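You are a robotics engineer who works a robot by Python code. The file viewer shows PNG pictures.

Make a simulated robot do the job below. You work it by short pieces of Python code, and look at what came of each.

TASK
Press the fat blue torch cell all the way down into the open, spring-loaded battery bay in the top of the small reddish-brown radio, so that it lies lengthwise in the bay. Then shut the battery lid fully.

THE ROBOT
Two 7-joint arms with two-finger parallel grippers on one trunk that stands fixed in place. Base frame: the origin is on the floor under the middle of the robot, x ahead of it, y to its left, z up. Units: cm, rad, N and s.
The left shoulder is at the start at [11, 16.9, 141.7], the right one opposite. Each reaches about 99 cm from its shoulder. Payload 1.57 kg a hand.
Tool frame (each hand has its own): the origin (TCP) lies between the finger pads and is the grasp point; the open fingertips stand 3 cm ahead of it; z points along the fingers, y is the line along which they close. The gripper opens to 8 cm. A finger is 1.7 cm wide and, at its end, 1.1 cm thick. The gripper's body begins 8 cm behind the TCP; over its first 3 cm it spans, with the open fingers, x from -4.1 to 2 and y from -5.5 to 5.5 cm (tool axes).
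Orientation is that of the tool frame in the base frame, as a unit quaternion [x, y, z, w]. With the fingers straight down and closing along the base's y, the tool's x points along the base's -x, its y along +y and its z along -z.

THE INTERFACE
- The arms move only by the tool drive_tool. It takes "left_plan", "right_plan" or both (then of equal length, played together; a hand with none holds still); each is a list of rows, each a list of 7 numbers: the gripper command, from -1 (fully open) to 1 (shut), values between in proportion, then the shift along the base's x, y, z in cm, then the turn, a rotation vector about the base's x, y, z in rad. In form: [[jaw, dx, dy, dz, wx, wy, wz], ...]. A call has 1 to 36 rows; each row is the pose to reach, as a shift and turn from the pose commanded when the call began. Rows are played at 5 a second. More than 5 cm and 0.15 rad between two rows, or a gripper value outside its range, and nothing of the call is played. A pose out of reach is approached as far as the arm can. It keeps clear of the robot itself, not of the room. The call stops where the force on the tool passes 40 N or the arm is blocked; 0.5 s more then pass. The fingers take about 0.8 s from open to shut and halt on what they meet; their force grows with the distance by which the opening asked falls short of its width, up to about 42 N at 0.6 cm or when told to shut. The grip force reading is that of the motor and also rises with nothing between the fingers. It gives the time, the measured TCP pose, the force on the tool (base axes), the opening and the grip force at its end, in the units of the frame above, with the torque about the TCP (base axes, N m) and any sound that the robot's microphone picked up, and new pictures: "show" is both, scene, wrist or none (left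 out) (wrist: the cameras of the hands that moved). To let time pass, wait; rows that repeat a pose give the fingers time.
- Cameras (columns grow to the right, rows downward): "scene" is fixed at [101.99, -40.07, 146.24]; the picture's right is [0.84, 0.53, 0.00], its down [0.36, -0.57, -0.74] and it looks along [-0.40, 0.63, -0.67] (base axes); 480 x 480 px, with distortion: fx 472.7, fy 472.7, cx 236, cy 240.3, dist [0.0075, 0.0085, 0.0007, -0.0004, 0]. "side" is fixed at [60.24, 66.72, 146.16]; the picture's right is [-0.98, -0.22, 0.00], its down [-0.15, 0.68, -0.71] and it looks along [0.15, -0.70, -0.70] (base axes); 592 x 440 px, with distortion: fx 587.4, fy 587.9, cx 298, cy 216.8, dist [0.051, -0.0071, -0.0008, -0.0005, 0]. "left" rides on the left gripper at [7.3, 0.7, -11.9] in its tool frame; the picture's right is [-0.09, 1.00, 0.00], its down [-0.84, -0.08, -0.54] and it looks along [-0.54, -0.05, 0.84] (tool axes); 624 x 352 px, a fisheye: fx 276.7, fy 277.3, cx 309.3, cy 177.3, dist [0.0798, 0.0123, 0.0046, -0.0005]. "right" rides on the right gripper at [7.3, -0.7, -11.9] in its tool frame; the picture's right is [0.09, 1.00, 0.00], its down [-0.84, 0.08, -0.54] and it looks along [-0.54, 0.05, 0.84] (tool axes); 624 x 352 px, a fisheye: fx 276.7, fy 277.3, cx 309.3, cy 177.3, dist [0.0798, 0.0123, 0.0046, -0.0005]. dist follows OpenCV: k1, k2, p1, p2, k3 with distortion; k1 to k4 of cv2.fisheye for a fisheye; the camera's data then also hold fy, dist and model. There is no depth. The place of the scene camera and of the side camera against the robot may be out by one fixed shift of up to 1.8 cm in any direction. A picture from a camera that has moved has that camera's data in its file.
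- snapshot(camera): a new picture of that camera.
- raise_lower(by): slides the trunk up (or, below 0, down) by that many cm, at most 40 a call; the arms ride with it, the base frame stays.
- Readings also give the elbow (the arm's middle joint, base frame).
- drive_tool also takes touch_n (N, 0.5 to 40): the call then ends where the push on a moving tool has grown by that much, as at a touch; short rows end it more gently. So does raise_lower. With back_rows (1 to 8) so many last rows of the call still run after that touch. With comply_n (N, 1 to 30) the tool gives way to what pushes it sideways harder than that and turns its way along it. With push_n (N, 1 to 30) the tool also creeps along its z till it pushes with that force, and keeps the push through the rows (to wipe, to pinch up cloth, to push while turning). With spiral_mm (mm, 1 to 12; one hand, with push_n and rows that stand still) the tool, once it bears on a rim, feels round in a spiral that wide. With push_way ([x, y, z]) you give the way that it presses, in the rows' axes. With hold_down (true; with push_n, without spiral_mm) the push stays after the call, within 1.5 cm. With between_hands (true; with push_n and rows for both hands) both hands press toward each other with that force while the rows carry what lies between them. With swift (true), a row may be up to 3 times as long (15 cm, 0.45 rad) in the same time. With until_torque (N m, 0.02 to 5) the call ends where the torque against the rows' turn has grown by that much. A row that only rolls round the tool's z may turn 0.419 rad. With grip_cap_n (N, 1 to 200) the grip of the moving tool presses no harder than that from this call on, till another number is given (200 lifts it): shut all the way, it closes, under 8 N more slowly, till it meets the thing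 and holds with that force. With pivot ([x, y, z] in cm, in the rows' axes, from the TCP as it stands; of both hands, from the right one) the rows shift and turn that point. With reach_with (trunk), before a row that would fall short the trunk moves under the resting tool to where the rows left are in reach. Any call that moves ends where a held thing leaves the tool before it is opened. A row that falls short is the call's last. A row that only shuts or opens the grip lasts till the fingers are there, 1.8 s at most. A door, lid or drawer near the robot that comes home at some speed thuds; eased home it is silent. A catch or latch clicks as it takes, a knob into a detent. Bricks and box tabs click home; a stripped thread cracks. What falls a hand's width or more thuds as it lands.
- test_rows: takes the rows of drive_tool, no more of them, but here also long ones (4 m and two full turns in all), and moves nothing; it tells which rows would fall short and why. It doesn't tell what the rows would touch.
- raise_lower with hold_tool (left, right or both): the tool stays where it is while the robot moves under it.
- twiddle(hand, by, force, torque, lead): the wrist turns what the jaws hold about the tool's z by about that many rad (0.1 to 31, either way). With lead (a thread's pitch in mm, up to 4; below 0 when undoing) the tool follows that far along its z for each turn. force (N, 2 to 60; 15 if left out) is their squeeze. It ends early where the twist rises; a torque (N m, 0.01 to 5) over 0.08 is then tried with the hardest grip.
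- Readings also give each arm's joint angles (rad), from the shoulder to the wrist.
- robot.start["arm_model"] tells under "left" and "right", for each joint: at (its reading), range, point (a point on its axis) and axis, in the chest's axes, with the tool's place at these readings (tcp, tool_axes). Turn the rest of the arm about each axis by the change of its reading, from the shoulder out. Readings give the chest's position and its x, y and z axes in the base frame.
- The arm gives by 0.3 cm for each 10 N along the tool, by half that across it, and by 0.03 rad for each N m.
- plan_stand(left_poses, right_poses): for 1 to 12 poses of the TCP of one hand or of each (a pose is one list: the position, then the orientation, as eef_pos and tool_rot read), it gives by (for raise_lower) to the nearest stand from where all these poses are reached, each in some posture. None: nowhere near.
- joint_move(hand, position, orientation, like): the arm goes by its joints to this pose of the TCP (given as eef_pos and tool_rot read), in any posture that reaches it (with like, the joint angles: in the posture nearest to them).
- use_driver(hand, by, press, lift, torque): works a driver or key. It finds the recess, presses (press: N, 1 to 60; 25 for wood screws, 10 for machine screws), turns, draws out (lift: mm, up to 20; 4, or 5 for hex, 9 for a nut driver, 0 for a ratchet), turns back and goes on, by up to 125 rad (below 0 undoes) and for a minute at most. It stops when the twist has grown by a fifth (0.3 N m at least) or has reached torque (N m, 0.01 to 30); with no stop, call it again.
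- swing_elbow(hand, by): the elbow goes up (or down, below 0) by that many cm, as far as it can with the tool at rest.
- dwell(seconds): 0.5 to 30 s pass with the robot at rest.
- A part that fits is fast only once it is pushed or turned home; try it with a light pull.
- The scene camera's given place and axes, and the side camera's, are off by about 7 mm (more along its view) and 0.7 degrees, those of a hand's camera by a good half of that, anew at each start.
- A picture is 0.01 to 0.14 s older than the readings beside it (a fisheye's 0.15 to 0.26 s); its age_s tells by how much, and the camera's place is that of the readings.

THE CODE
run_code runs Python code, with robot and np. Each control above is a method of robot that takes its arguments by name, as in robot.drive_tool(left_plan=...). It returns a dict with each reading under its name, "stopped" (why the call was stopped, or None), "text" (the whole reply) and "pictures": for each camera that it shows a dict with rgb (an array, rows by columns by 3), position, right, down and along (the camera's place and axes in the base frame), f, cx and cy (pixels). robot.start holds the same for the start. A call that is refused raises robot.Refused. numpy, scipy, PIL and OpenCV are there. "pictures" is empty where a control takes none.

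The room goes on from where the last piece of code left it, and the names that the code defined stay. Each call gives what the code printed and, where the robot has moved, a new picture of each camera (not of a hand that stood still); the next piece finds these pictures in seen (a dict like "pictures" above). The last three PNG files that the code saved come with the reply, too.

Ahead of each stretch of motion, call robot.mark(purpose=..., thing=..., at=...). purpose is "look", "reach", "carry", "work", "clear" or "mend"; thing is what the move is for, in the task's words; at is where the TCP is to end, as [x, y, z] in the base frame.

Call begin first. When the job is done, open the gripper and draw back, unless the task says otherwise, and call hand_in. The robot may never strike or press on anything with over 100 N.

Request:
begin()

```text
The code runs in /workdir/runs/start0.
time: 0.0
left_eef_pos: [60.92, 36.93, 115.13]
left_tool_rot: [0.0, 1.0, 0.0, -0.001]
left_contact_force: [0.2, 0.2, 0.8]
left_ft_torque: [-0.03, -0.02, 0.0]
left_width: 8.0
left_gripper_force: 0.0
left_joint angles: [1.272, 0.637, -0.55, 0.093, 0.349, -0.691, -0.024]
left_elbow: [41.26, 36.74, 137.09]
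right_eef_pos: [69.94, -18.93, 103.37]
right_tool_rot: [0.001, 1.0, -0.001, -0.001]
right_contact_force: [-0.4, -0.4, -0.5]
right_ft_torque: [-0.02, -0.01, 0.02]
right_width: 8.01
right_gripper_force: 0.0
right_joint angles: [0.508, 0.661, -0.344, -0.117, 0.258, -0.478, 0.101]
right_elbow: [51.08, -20.95, 135.08]
trunk travel left (down, up): [-73.1, 15.9]
chest position: [0.45, 0.02, 133.22]
chest axes: [[1.0, 0.0, -0.0033], [0.0, 1.0, -0.0006], [0.0033, 0.0006, 1.0]]
at 0 s; pictures: scene, right, left, side
```

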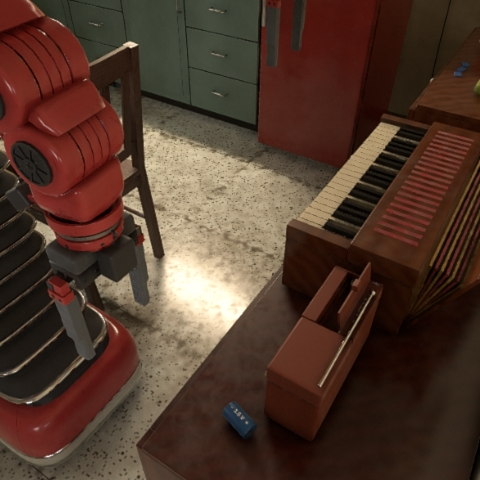

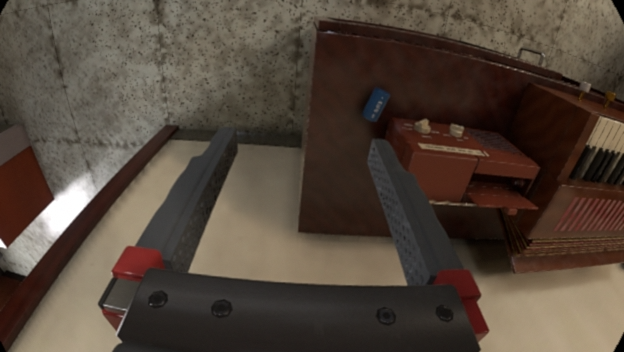

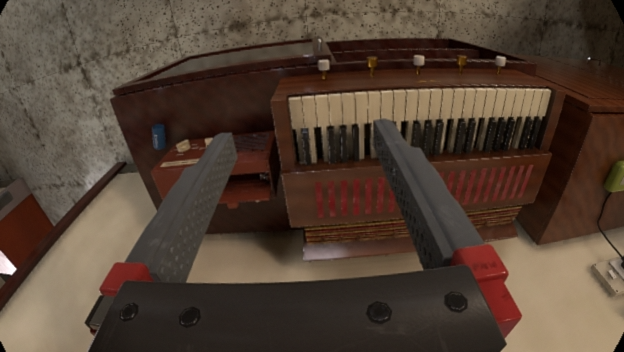

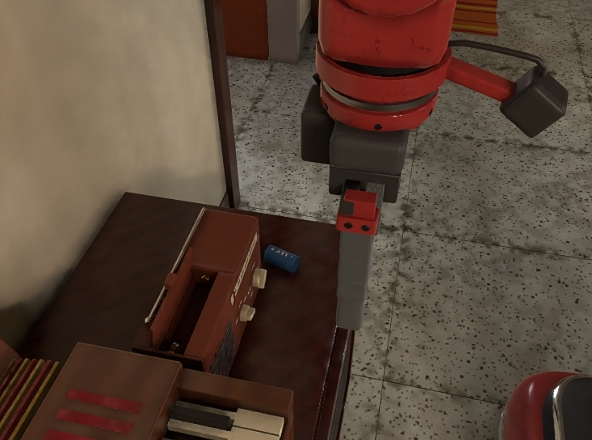

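```python
import numpy as np, cv2
from PIL import Image
S=robot.start
print(S.keys())
P=S['pictures']
for k,v in P.items():
    print(k,{a:(b if a!='rgb' else b.shape) for a,b in v.items()})
def crop(p,box,s,name,gain=1.0):
    im=p['rgb'][box[1]:box[3],box[0]:box[2]].astype(np.float32)
    im=255*(np.clip(im/255*gain,0,1))**0.7
    im=cv2.resize(im.astype(np.uint8),None,fx=s,fy=s,interpolation=cv2.INTER_CUBIC)
    Image.fromarray(im).save(name)
crop(P['scene'],(210,250,400,450),5,'a.png',1.3)
crop(P['side'],(120,195,320,385),5,'b.png',1.3)
crop(P['right'],(350,70,560,230),5,'c.png',1.3)
print(S['arm_model'])
```

```text
dict_keys(['stopped', 'text', 'time', 'left_eef_pos', 'left_tool_rot', 'left_contact_force', 'left_ft_torque', 'left_width', 'left_gripper_force', 'left_joint angles', 'left_elbow', 'right_eef_pos', 'right_tool_rot', 'right_contact_force', 'right_ft_torque', 'right_width', 'right_gripper_force', 'right_joint angles', 'right_elbow', 'trunk travel left (down, up)', 'chest position', 'chest axes', 'pictures', 'arm_model'])
scene {'position': array([101.99, -40.07, 146.24]), 'right': array([0.8449, 0.5349, 0.    ]), 'down': array([ 0.3581, -0.5656, -0.7429]), 'along': array([-0.3974,  0.6277, -0.6694]), 'f': 472.7, 'cx': 236.0, 'cy': 240.3, 'fy': 472.7, 'dist': array([ 0.0075,  0.0085,  0.0007, -0.0004,  0.    ]), 'model': 'radial', 'age_s': 0.029, 'rgb': (480, 480, 3)}
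right {'position': array([ 62.67, -19.7 , 115.31]), 'right': array([-8.94e-02,  9.96e-01, -7.00e-04]), 'down': array([0.8381, 0.0756, 0.5403]), 'along': array([ 0.5382,  0.0477, -0.8415]), 'f': 276.7, 'cx': 309.3, 'cy': 177.3, 'fy': 277.3, 'dist': array([ 0.0798,  0.0123,  0.0046, -0.0005]), 'model': 'fisheye', 'age_s': 0.179, 'rgb': (352, 624, 3)}
left {'position': array([ 53.56,  37.67, 127.01]), 'right': array([9.230e-02, 9.958e-01, 1.000e-04]), 'down': array([ 0.8377, -0.0777,  0.5406]), 'along': array([ 0.5382, -0.0497, -0.8413]), 'f': 276.7, 'cx': 309.3, 'cy': 177.3, 'fy': 277.3, 'dist': array([ 0.0798,  0.0123,  0.0046, -0.0005]), 'model': 'fisheye', 'age_s': 0.2, 'rgb': (352, 624, 3)}
side {'position': array([ 60.24,  66.72, 146.16]), 'right': array([-0.9762, -0.2167,  0.    ]), 'down': array([-0.1516,  0.6828, -0.7147]), 'along': array([ 0.1549, -0.6977, -0.6995]), 'f': 587.4, 'cx': 298.0, 'cy': 216.8, 'fy': 587.9, 'dist': array([ 0.051 , -0.0071, -0.0008, -0.0005,  0.    ]), 'model': 'radial', 'age_s': 0.039, 'rgb': (440, 592, 3)}
{'left': {'at': [1.272, 0.63774, -0.54926, 0.0925, 0.34889, -0.69098, -0.02391], 'range': [[-2.46091, 2.46091], [-0.41888, 0.64577], [-0.62832, 0.62832], [-0.29671, 0.64577], [-2.86234, 2.86234], [-0.68068, 0.68068], [-3.00197, 3.00197]], 'point': [[10.53, 16.86, 8.6], [13.21, 25.41, -6.19], [19.03, 34.12, -2.58], [40.87, 36.44, 3.95], [45.9, 36.56, 6.75], [60.02, 36.9, 3.93], [60.05, 36.9, -2.07]], 'axis': [[-0.0033, -0.0006, 1.0], [2.867, -0.8833, 0.009], [-0.2041, -0.6432, 1.8827], [0.7547, -3.7415, -1.1963], [-0.8736, -0.0208, -0.4861], [0.0721, -2.9991, -0.0012], [-0.0056, -0.0005, 1.0]], 'slides': [False, False, False, False, False, False, False], 'tcp': [60.14, 36.91, -17.57], 'tool_axes': [[-1.0, -0.0001, -0.0056], [-0.0001, 1.0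, 0.0005], [0.0056, 0.0005, -1.0]]}, 'right': {'at': [0.50772, 0.66148, -0.34313, -0.11711, 0.25883, -0.4777, 0.10158], 'range': [[-2.46091, 2.46091], [-0.41888, 0.64577], [-0.62832, 0.62832], [-0.29671, 0.64577], [-2.86234, 2.86234], [-0.68068, 0.68068], [-3.00197, 3.00197]], 'point': [[10.53, -17.02, 8.58], [18.55, -21.44, -5.85], [28.42, -24.73, -1.33], [50.65, -20.8, 2.09], [56.33, -20.24, 1.32], [69.07, -18.97, -7.8], [69.1, -18.97, -13.8]], 'axis': [[0.0033, 0.0006, -1.0], [-1.4585, -2.6216, -0.0063], [0.7084, -0.3897, -1.8293], [0.5203, -3.8331, 1.0181], [0.9863, 0.0987, -0.1325], [0.299, -2.9851, 0.0025], [0.0051, -0.0003, -1.0]], 'slides': [False, False, False, False, False, False, False], 'tcp': [69.18, -18.98, -29.3], 'tool_axes': [[-1.0, 0.0018, -0.0051], [0.0018, 1.0, -0.0003], [0.0051, -0.0003, -1.0]]}}
at 0 s; pictures: a.png, b.png, c.png
```

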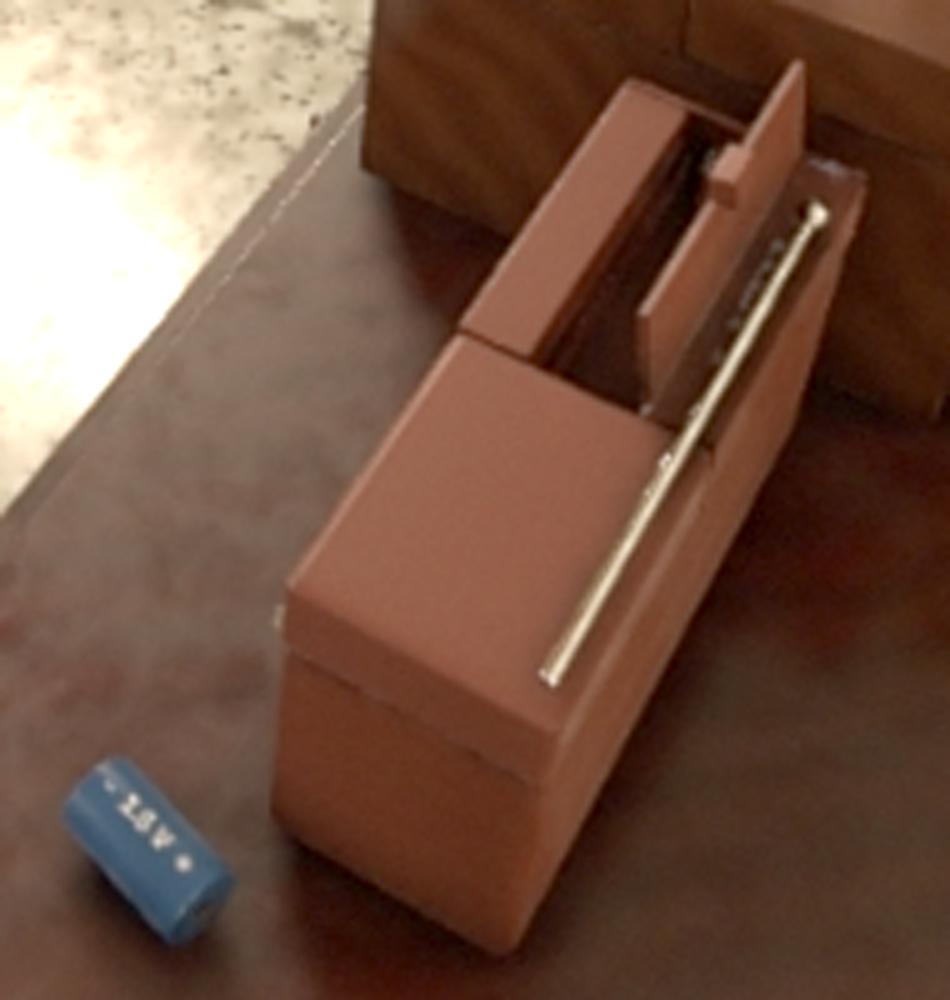

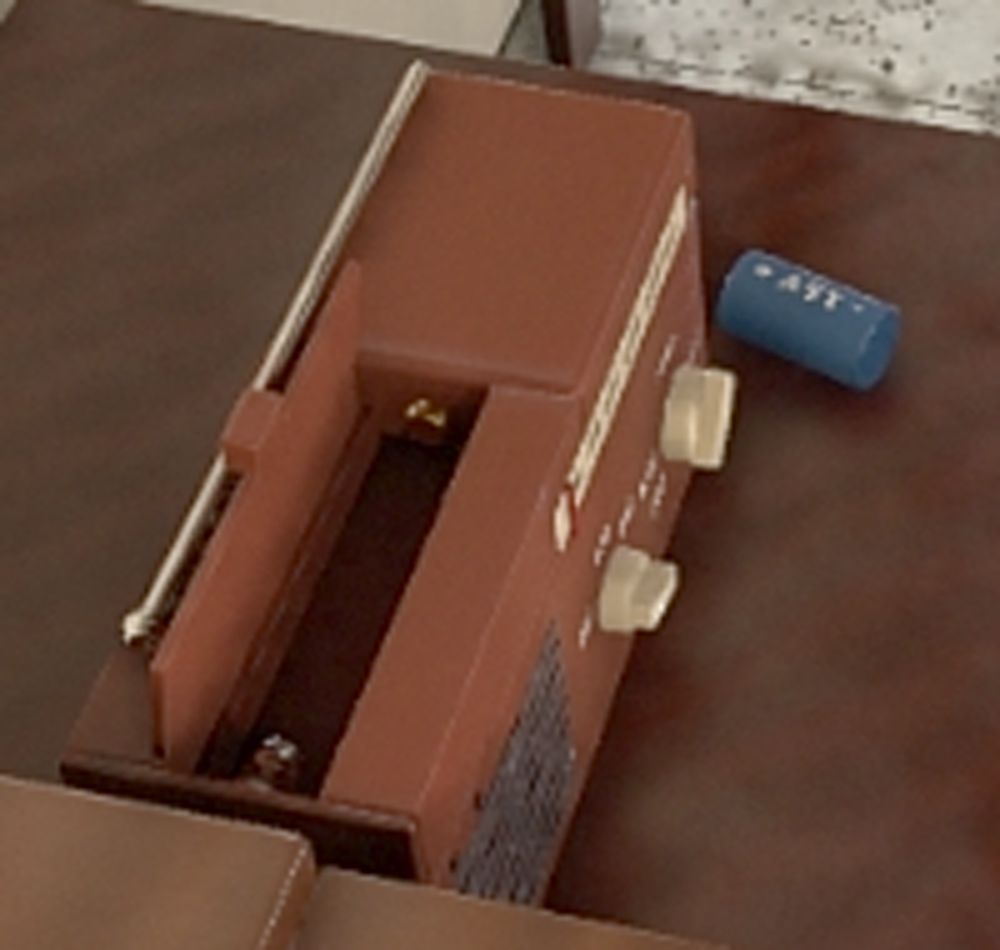

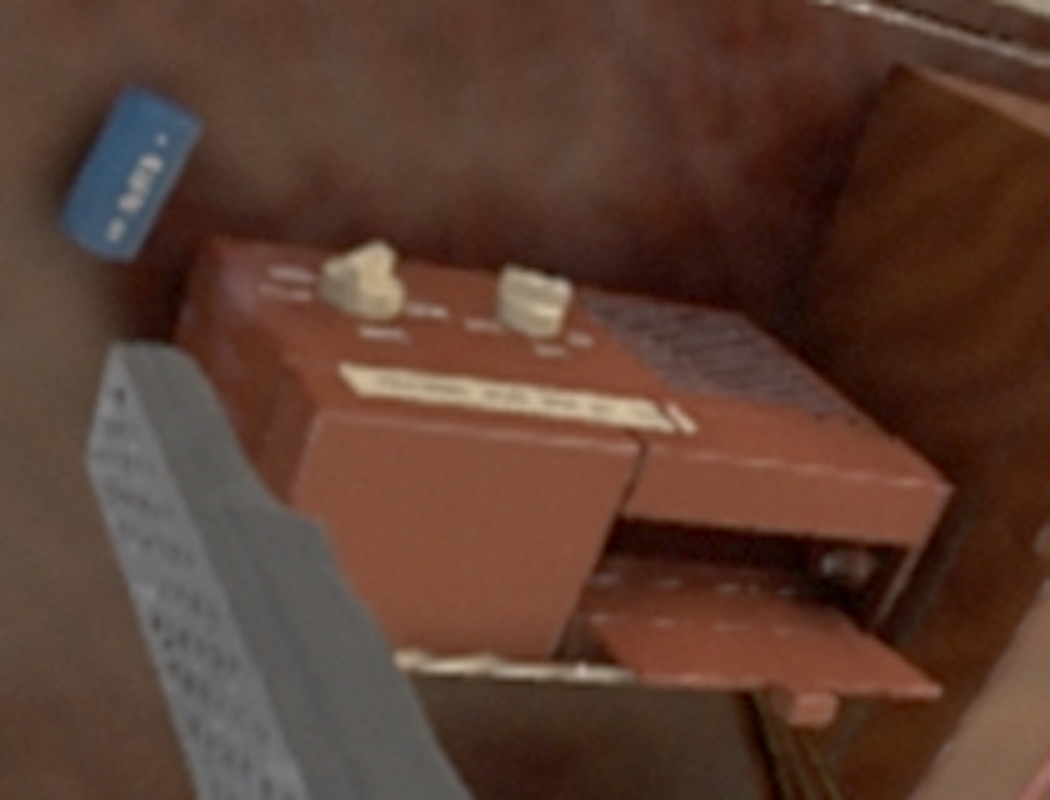

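```python
def K(p): return np.array([[p['f'],0,p['cx']],[0,p['fy'],p['cy']],[0,0,1.]])
def Rm(p): return np.array([p['right'],p['down'],p['along']]).T
def ray(p,uv):
    a=np.array(uv,float).reshape(1,1,2)
    if p['model']=='fisheye': n=cv2.fisheye.undistortPoints(a,K(p),np.array(p['dist'],float))
    else: n=cv2.undistortPoints(a,K(p),np.array(p['dist'],float))
    d=Rm(p)@np.r_[n.ravel(),1]; return np.array(p['position'],float),d/np.linalg.norm(d)
def proj(p,X):
    X=np.array(X,float).reshape(-1,3)
    c=(X-p['position'])@Rm(p)
    if p['model']=='fisheye': u,_=cv2.fisheye.projectPoints(c.reshape(-1,1,3),np.zeros(3),np.zeros(3),K(p),np.array(p['dist'],float))
    else: u,_=cv2.projectPoints(c,np.zeros(3),np.zeros(3),K(p),np.array(p['dist'],float))
    return u.reshape(-1,2)
def tri(obs):
    A=np.zeros((3,3));b=np.zeros(3)
    for p,uv in obs:
        o,d=ray(p,uv);M=np.eye(3)-np.outer(d,d);A+=M;b+=M@o
    X=np.linalg.solve(A,b)
    return X,[np.round(proj(p,X)[0]-uv,1) for p,uv in obs]
def onz(p,uv,z):
    o,d=ray(p,uv);return o+d*(z-o[2])/d[2]
def avg(cam,n=8):
    ims=[]
    for i in range(n):
        r=robot.snapshot(camera=cam); p=r['pictures'][cam]; ims.append(p['rgb'].astype(np.float32))
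    p=dict(p); p['rgb']=np.mean(ims,0); return p
A0={c:avg(c) for c in ['scene','side','right','left']}
def crop(p,box,s,name,gain=1.0,g=0.7,pts=None,grid=True,lines=None):
    im=p['rgb'][box[1]:box[3],box[0]:box[2]].astype(np.float32)
    im=255*(np.clip(im/255*gain,0,1))**g
    im=np.clip(cv2.resize(im,None,fx=s,fy=s,interpolation=cv2.INTER_CUBIC),0,255).astype(np.uint8).copy()
    f=lambda u,v:(int(round((u-box[0]+.5)*s-.5)),int(round((v-box[1]+.5)*s-.5)))
    if grid:
        for u in range((box[0]//10+1)*10,box[2],10):
            x=f(u,0)[0];cv2.line(im,(x,0),(x,8),(255,255,0),1);cv2.putText(im,str(u),(x-12,20),0,0.38,(255,255,0),1)
        for v in range((box[1]//10+1)*10,box[3],10):
            y=f(0,v)[1];cv2.line(im,(0,y),(8,y),(255,255,0),1);cv2.putText(im,str(v),(10,y+4),0,0.38,(255,255,0),1)
    if pts is not None:
        for u,v in proj(p,pts): cv2.circle(im,f(u,v),3,(0,255,0),1)
    if lines is not None:
        for L in lines:
            L=np.array(L,float);Q=np.concatenate([np.linspace(L[i],L[i+1],8) for i in range(len(L)-1)])
            uv=proj(p,Q)
            for i in range(len(uv)-1): cv2.line(im,f(*uv[i]),f(*uv[i+1]),(0,255,0),1,cv2.LINE_AA)
    Image.fromarray(im).save(name)
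sc=lambda x,y:(A0['scene'],((x+.5)/5-.5+210,(y+.5)/5-.5+250))
sd=lambda x,y:(A0['side'],((x+.5)/5-.5+120,(y+.5)/5-.5+195))
rt=lambda x,y:(A0['right'],((x+.5)/5-.5+350,(y+.5)/5-.5+70))
for n,o in dict(
 top_front_near=[sc(288,585),sd(688,110),rt(320,412)],
 top_front_mid=[sc(458,335),sd(577,383),rt(640,443)],
 top_front_far=[sc(630,80),sd(415,820),rt(950,487)],
 top_back_far=[sc(866,175),sd(62,765)],
 lid_near=[sc(643,312),sd(355,260)],
 lid_far=[sc(799,62),sd(158,668),rt(938,692)],
 tab=[sc(728,165),sd(250,420),rt(810,710)],
 bay_front_near=[sc(532,358),sd(492,388),rt(620,515)],
 bay_front_far=[sc(688,110),sd(322,797),rt(910,545)],
 cell=[sc(148,850),sd(810,320),rt(132,173)],
 plus=[sc(184,862),sd(764,270),rt(116,232)],
 minus=[sc(111,786),sd(858,308),rt(162,139)],
 bot=[sc(272,815),rt(213,238)],
 silver=[sd(275,755),rt(845,565)],
).items(): 
    X,e=tri(o);print(n,X.round(2),e)
crop(A0['side'],(140,250,240,370),9,'a.png',2.0,0.6)
crop(A0['left'],(140,110,300,220),7,'b.png',1.8,0.6)
crop(A0['right'],(455,150,550,222),11,'c.png',2,0.6)
```

```text
top_front_near [81.93 -0.28 77.  ] [array([-5.4,  3.5]), array([1.1, 2.5]), array([3.5, 6.4])]
top_front_mid [81.94 12.21 77.1 ] [array([-5.3,  3.1]), array([1.5, 3.6]), array([2.5, 7.3])]
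top_front_far [81.94 27.78 77.16] [array([-5.1,  2.9]), array([-0. ,  3.8]), array([2. , 5.8])]
top_back_far [92.18 28.16 77.92] [array([-2.5,  0. ]), array([-3.6,  0. ])]
lid_near [88.63 13.11 82.8 ] [array([-2.2, -0.2]), array([-2.6,  0.1])]
lid_far [88.47 27.55 81.78] [array([-4.8,  3.3]), array([0.1, 3.9]), array([2. , 5.7])]
tab [88.61 19.98 82.92] [array([-3.9,  3.6]), array([1. , 3.4]), array([2.6, 5.6])]
bay_front_near [84.71 12.76 76.96] [array([-5.3,  3.4]), array([0.2, 3. ]), array([2.9, 5.8])]
bay_front_far [84.69 27.51 77.01] [array([-4.7,  3.4]), array([-0.1,  3.4]), array([2.5, 5.4])]
cell [78.95 -4.34 62.79] [array([-5.1,  2.4]), array([1.2, 1.9]), array([2.6, 5.2])]
plus [80.84 -4.91 64.57] [array([-5.2,  3.1]), array([1.1, 1.7]), array([3.2, 5.1])]
minus [76.96 -3.83 64.54] [array([-5.4,  2.8]), array([1.2, 1.8]), array([3.1, 5.5])]
bot [81.76  1.03 59.14] [array([-2.9,  3.6]), array([3.6, 1.7])]
silver [86.48 25.28 75.34] [array([4.4, 2.4]), array([-0.8,  3.3])]
at 0 s; pictures: a.png, b.png, c.png
```

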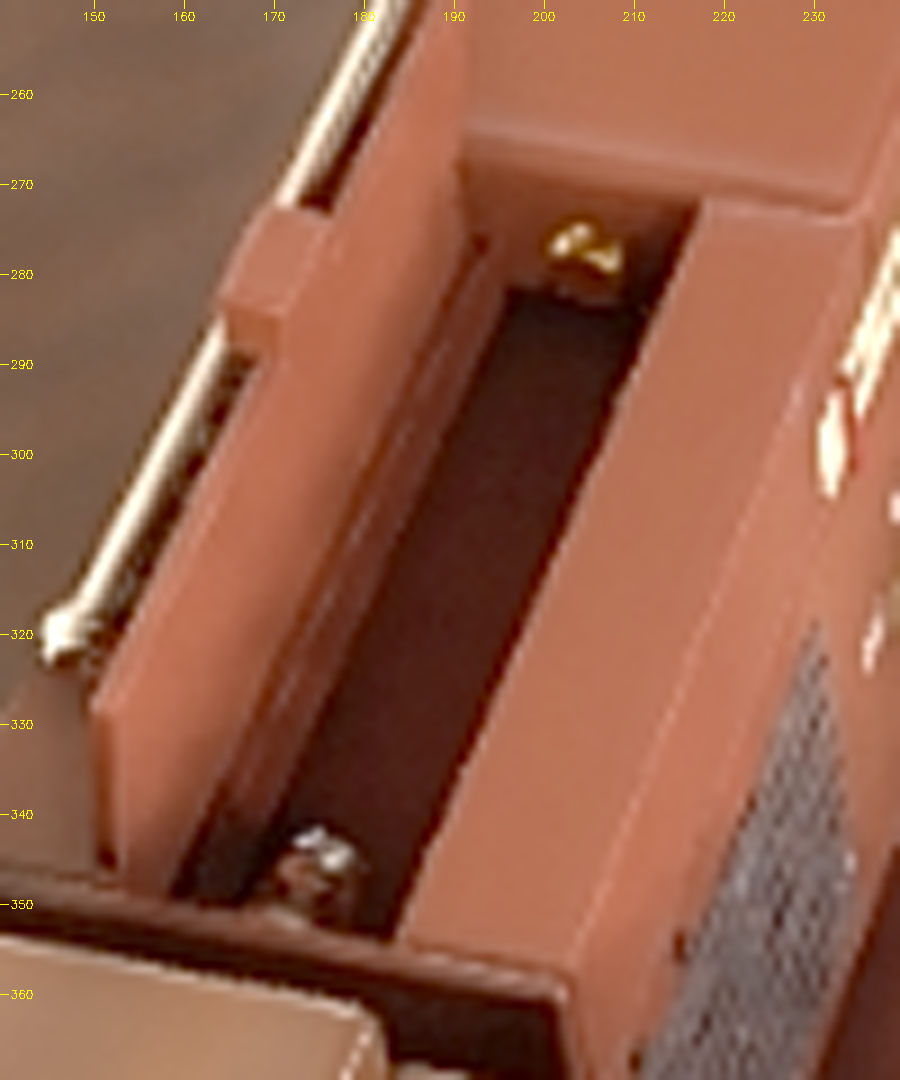

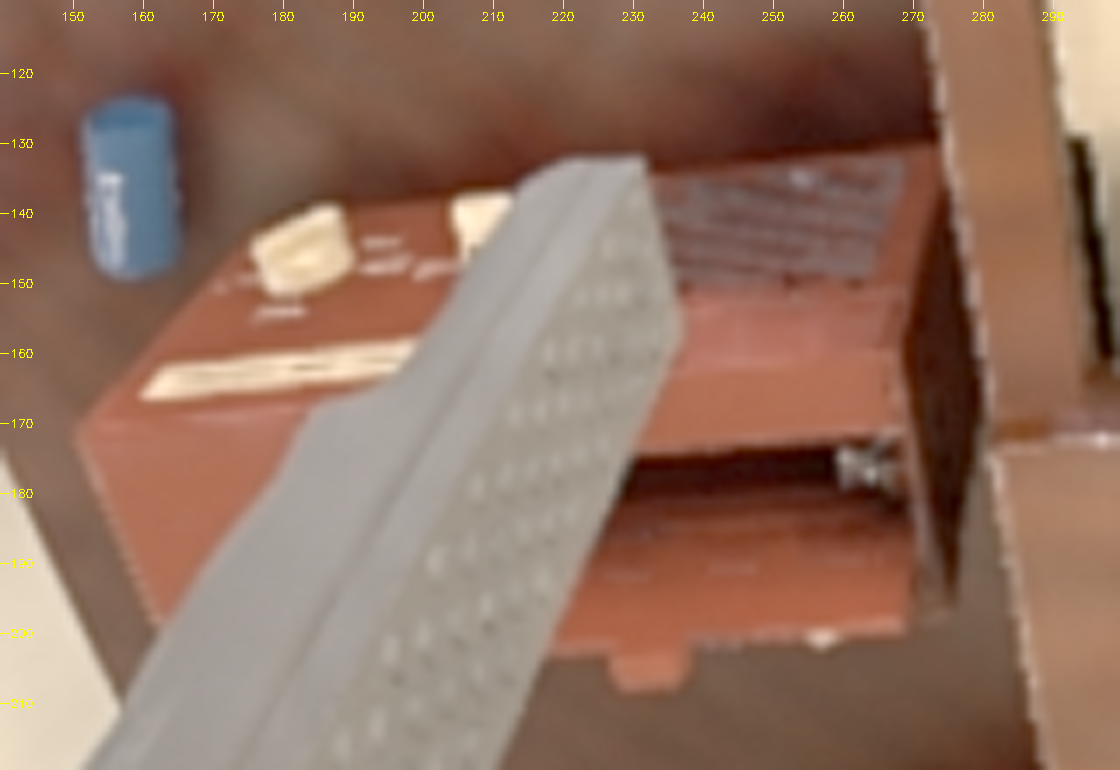

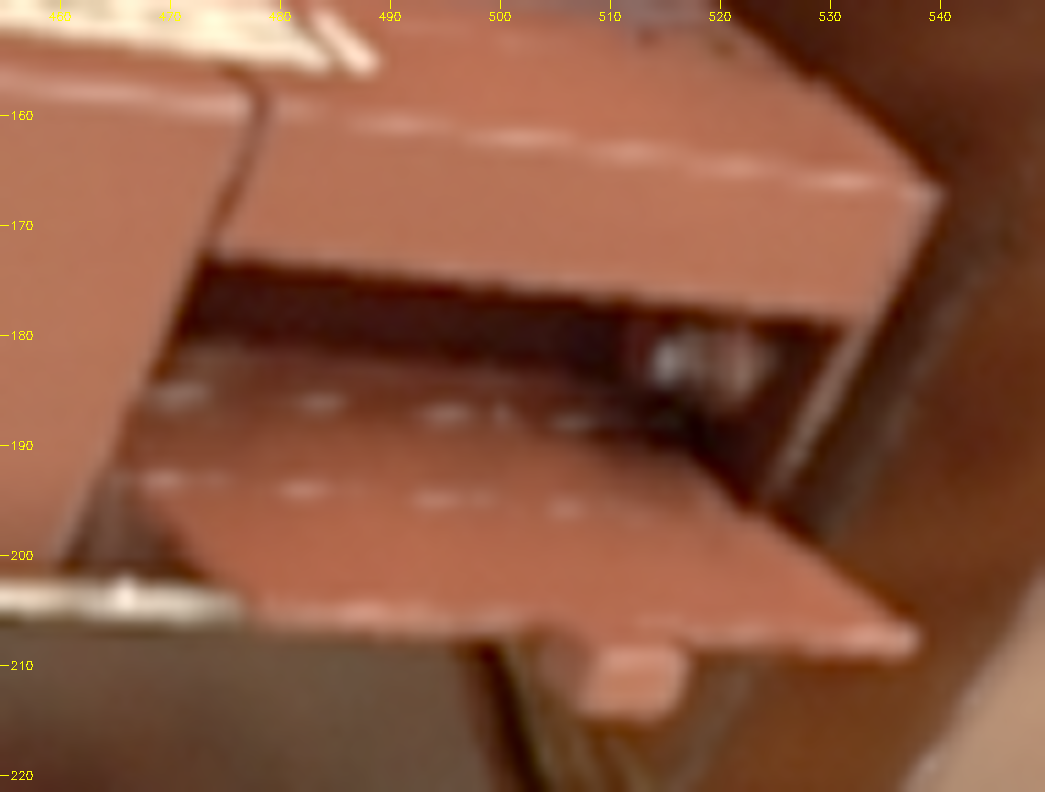

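```python
crop(A0['scene'],(30,200,180,380),6,'a.png',1.5,0.6)
crop(A0['side'],(290,90,430,340),4,'b.png',1.3,0.7)
crop(A0['scene'],(290,250,395,350),10,'c.png',1.6,0.6)
```

```text
at 0 s; pictures: a.png, b.png, c.png
```

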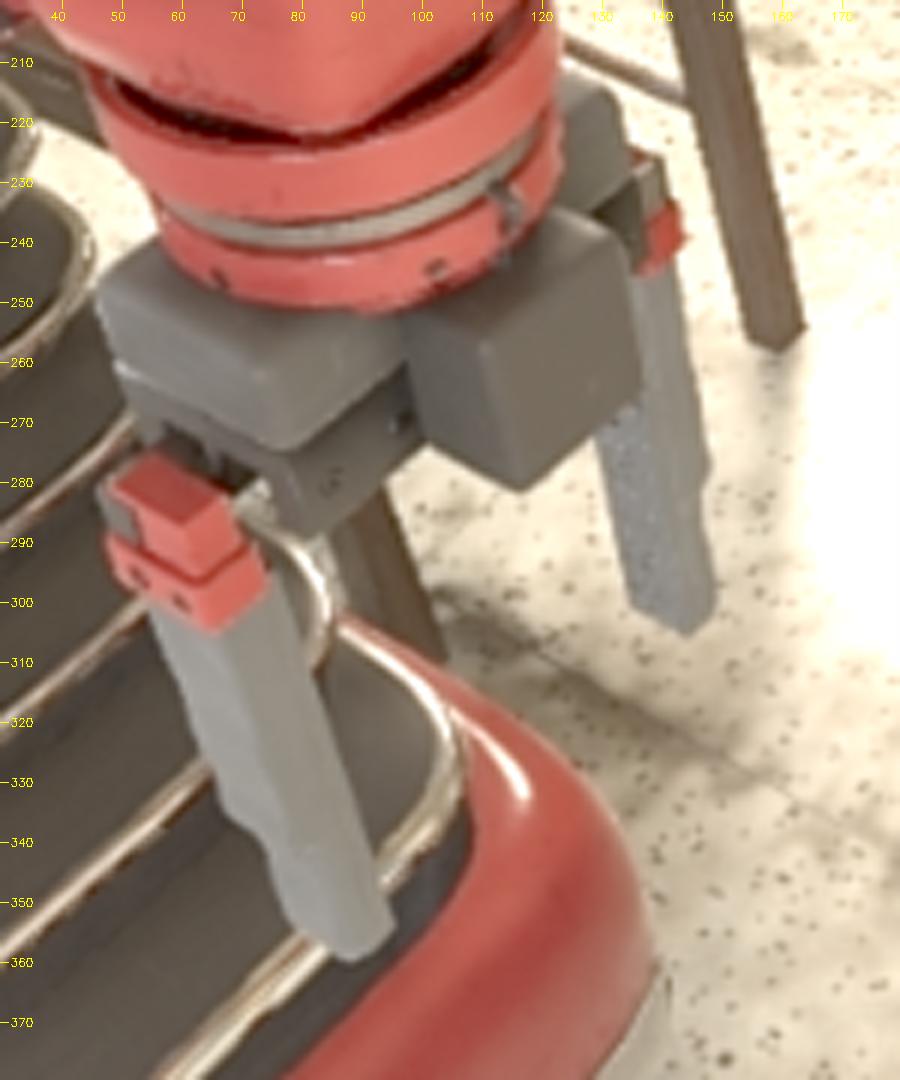

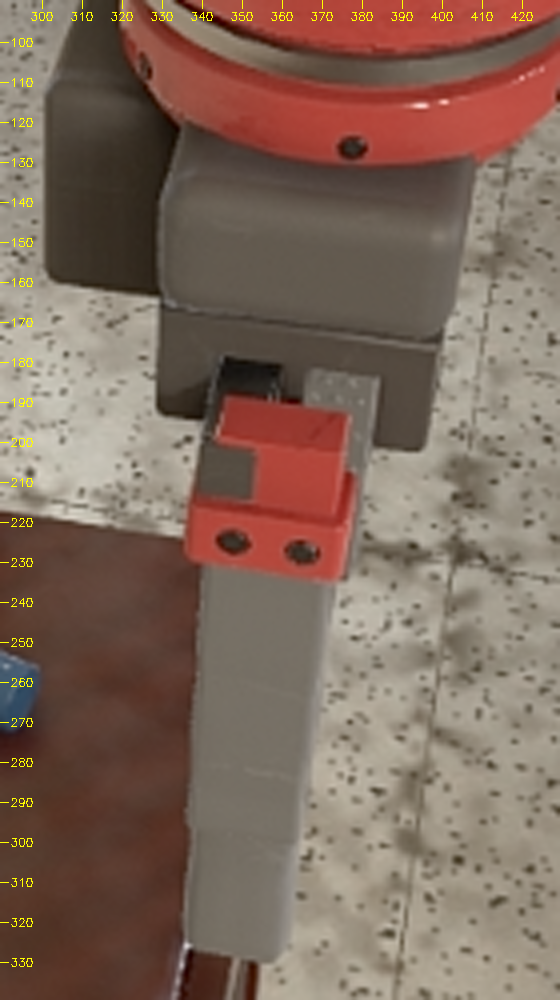

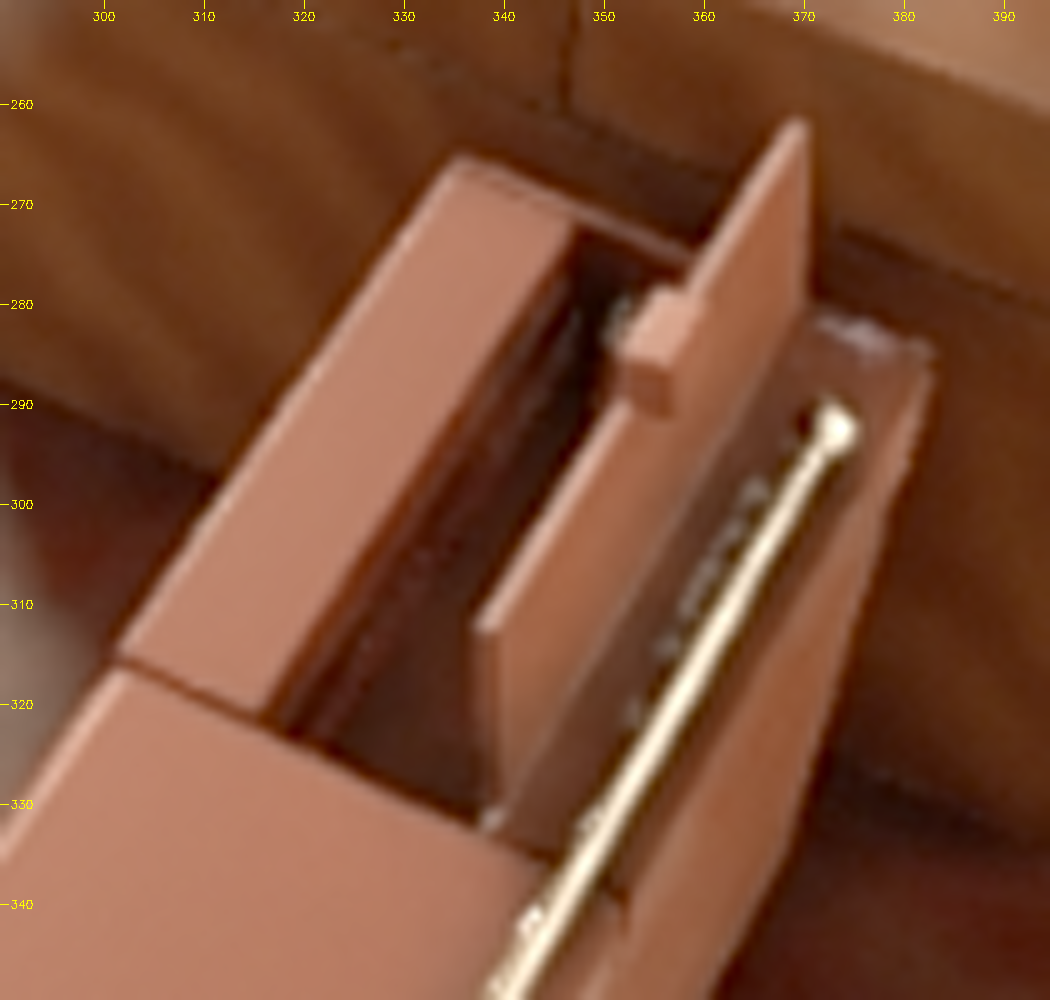

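```python
crop(A0['scene'],(0,0,480,480),2,'a.png',1.5,0.6,grid=False)
crop(A0['left'],(90,20,420,270),4,'b.png',1.6,0.6)
crop(A0['right'],(290,0,624,280),4,'c.png',1.6,0.6)
```

```text
at 0 s; pictures: a.png, b.png, c.png
```

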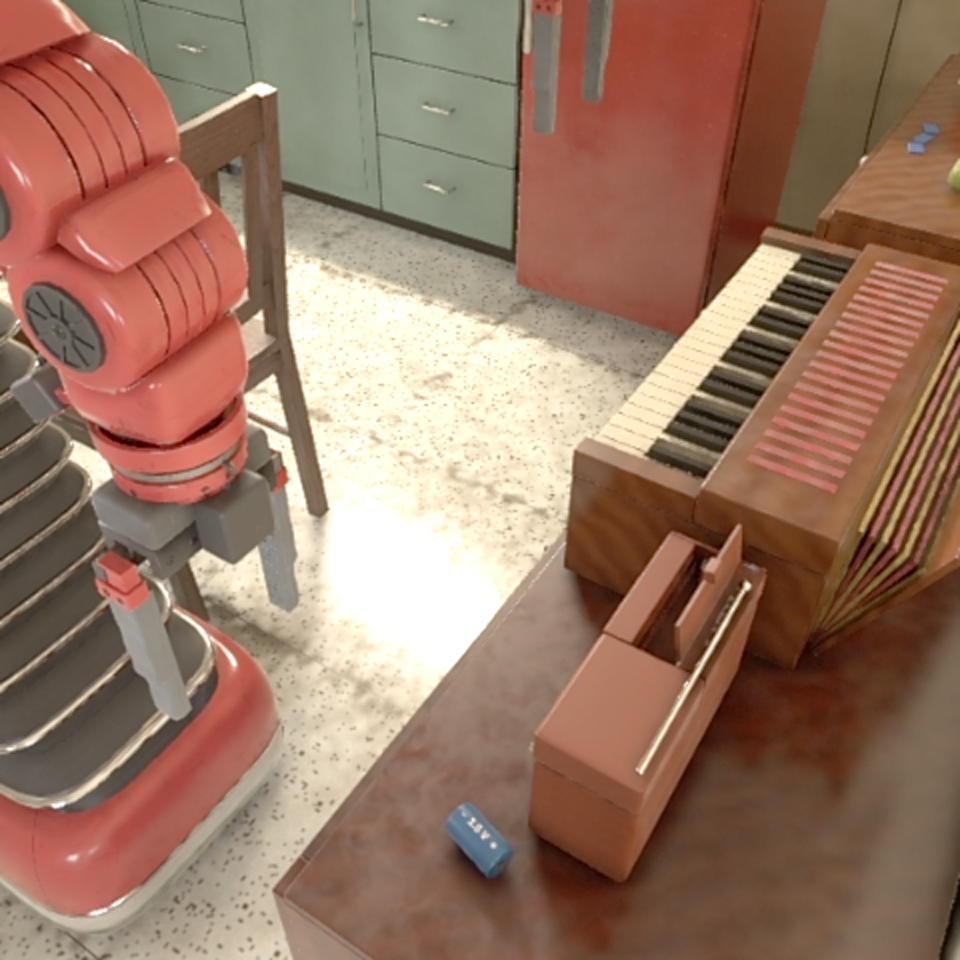

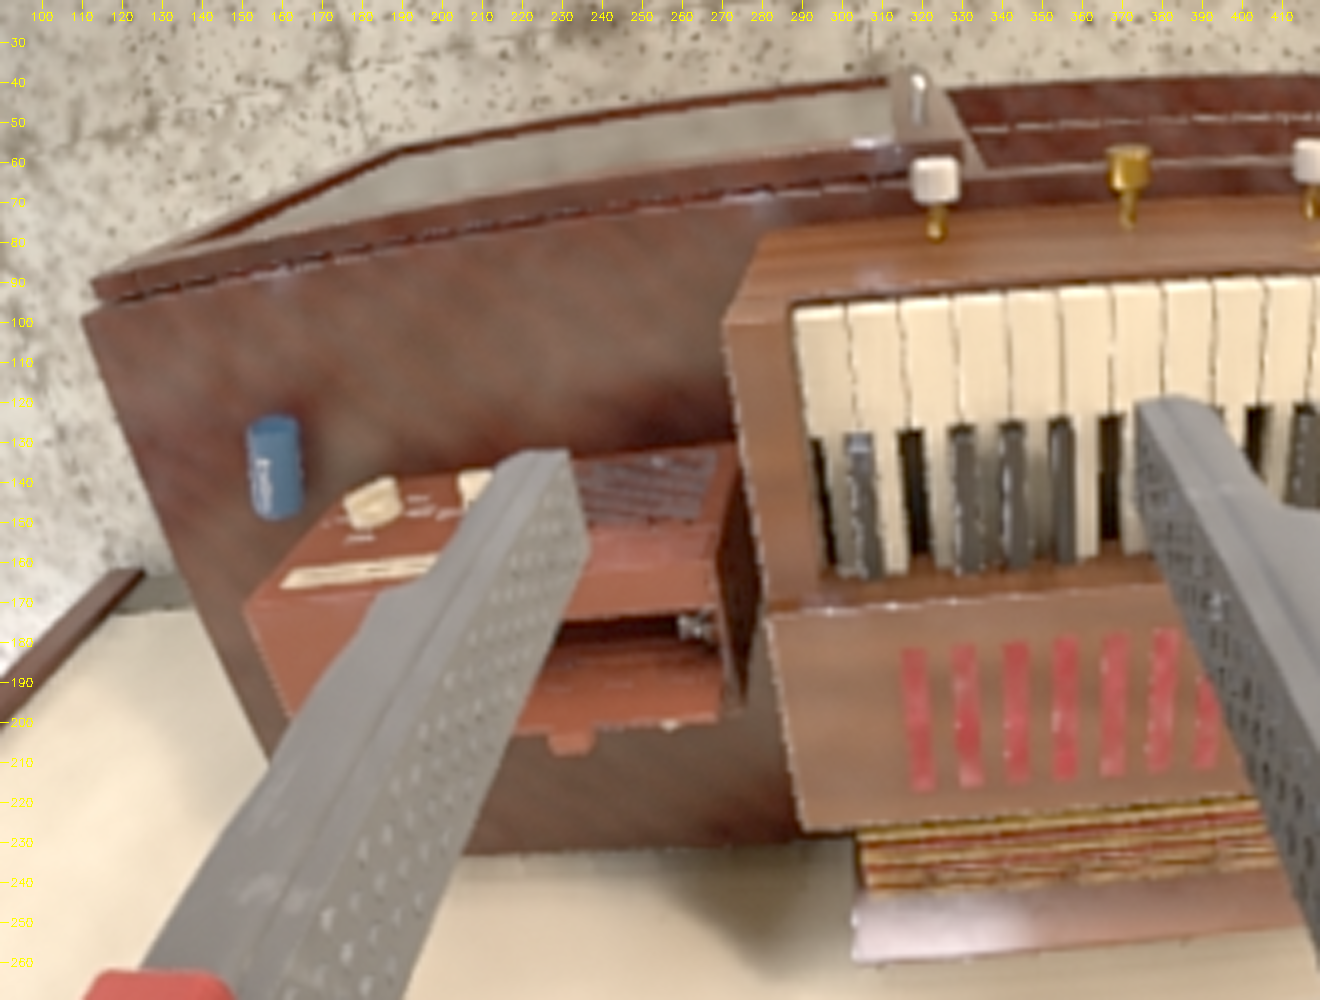

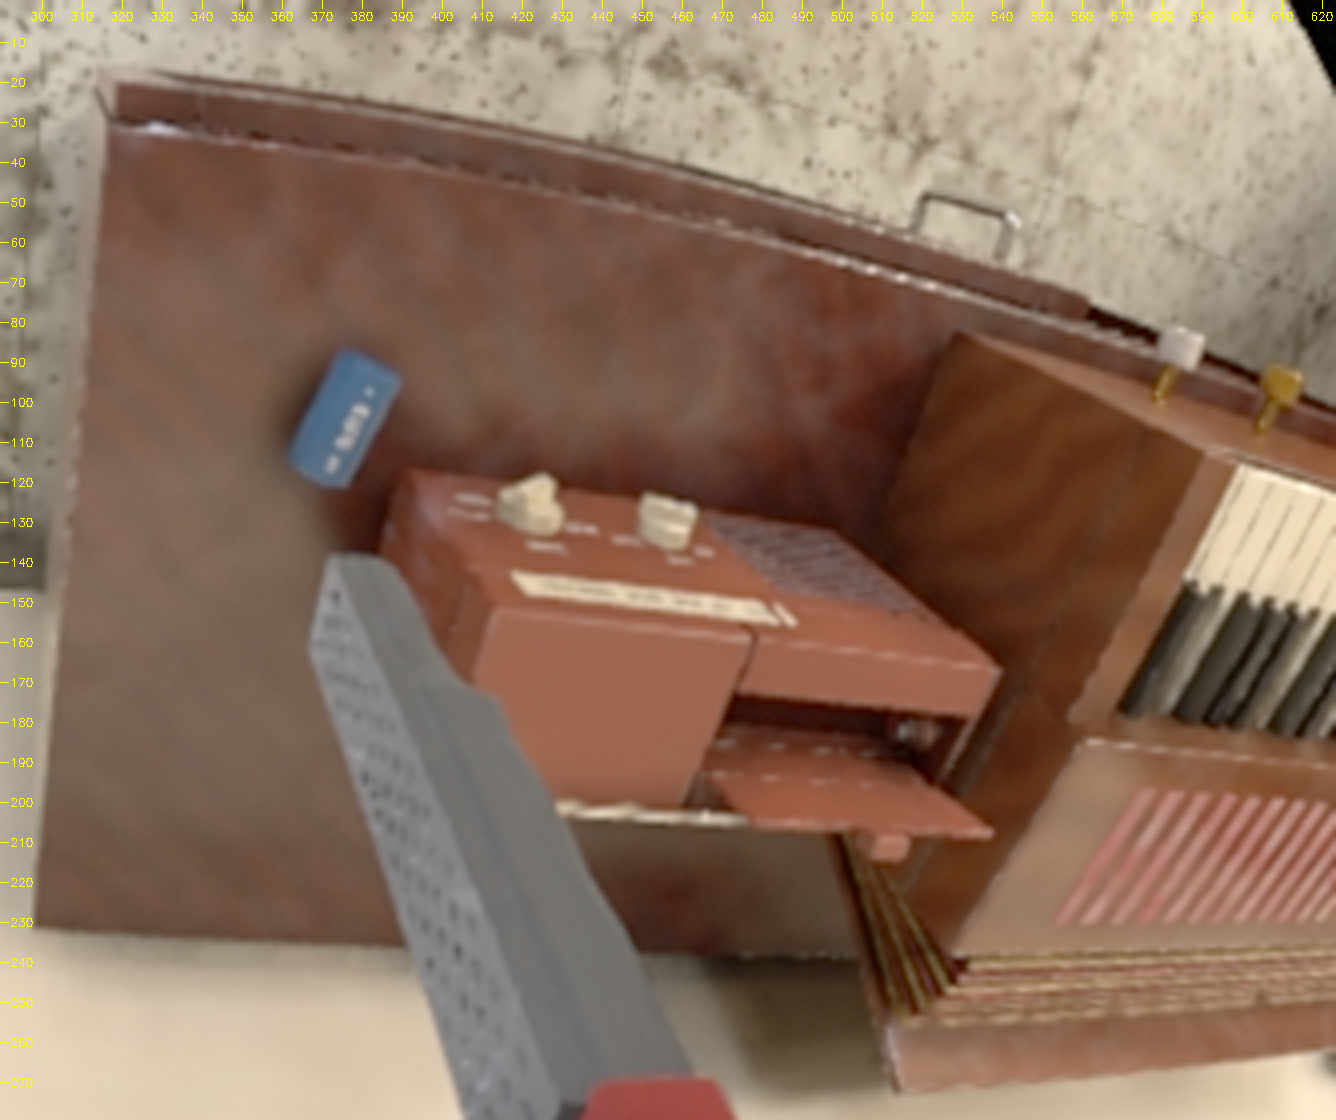

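```python
from scipy.spatial.transform import Rotation as Rot
from scipy.optimize import least_squares
def tool(r,h): return np.array(r[h+'_eef_pos'],float),Rot.from_quat(r[h+'_tool_rot']).as_matrix()
for h in ['right','left']:
    t,R=tool(S,h)
    pts=[t+R@np.array([x,y,3]) for y in (4,-4) for x in (.85,-.85)]
    print(h,proj(A0[h],pts).round(1).tolist(),'scene',proj(A0['scene'],pts).round(1).tolist(),'side',proj(A0['side'],pts).round(1).tolist())
def fingerlines(r,h):
    t,R=tool(r,h);w=r[h+'_width']/2;L=[]
    for s in (1,-1):
        L.append([t+R@np.array(q) for q in [(.85,s*w,-3),(.85,s*w,3),(-.85,s*w,3),(-.85,s*w,-3)]])
        L.append([t+R@np.array(q) for q in [(.85,s*w,3),(.85,s*(w+1.1),3),(-.85,s*(w+1.1),3),(-.85,s*w,3)]])
    return L
crop(A0['right'],(170,100,450,220),4,'a.png',1.5,0.6,lines=fingerlines(S,'right'))
crop(A0['scene'],(240,0,330,90),8,'b.png',1.5,0.6,lines=fingerlines(S,'left'))
crop(A0['side'],(0,170,400,440),3,'c.png',1.6,0.6,lines=fingerlines(S,'left'))
```

```text
right [[379.0, 138.4], [373.3, 162.8], [244.7, 127.0], [245.3, 152.6]] scene [[122.0, 304.5], [132.2, 310.2], [74.0, 349.7], [84.6, 356.5]] side [[357.1, 57.6], [346.1, 56.4], [364.5, 32.9], [354.1, 31.8]]
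left [[374.9, 128.6], [374.3, 154.1], [240.6, 140.1], [246.3, 164.5]] scene [[277.4, 54.5], [285.2, 56.3], [256.1, 68.7], [264.3, 70.7]] side [[379.1, 311.8], [355.4, 307.6], [391.1, 232.6], [370.0, 229.4]]
at 0 s; pictures: a.png, b.png, c.png
```

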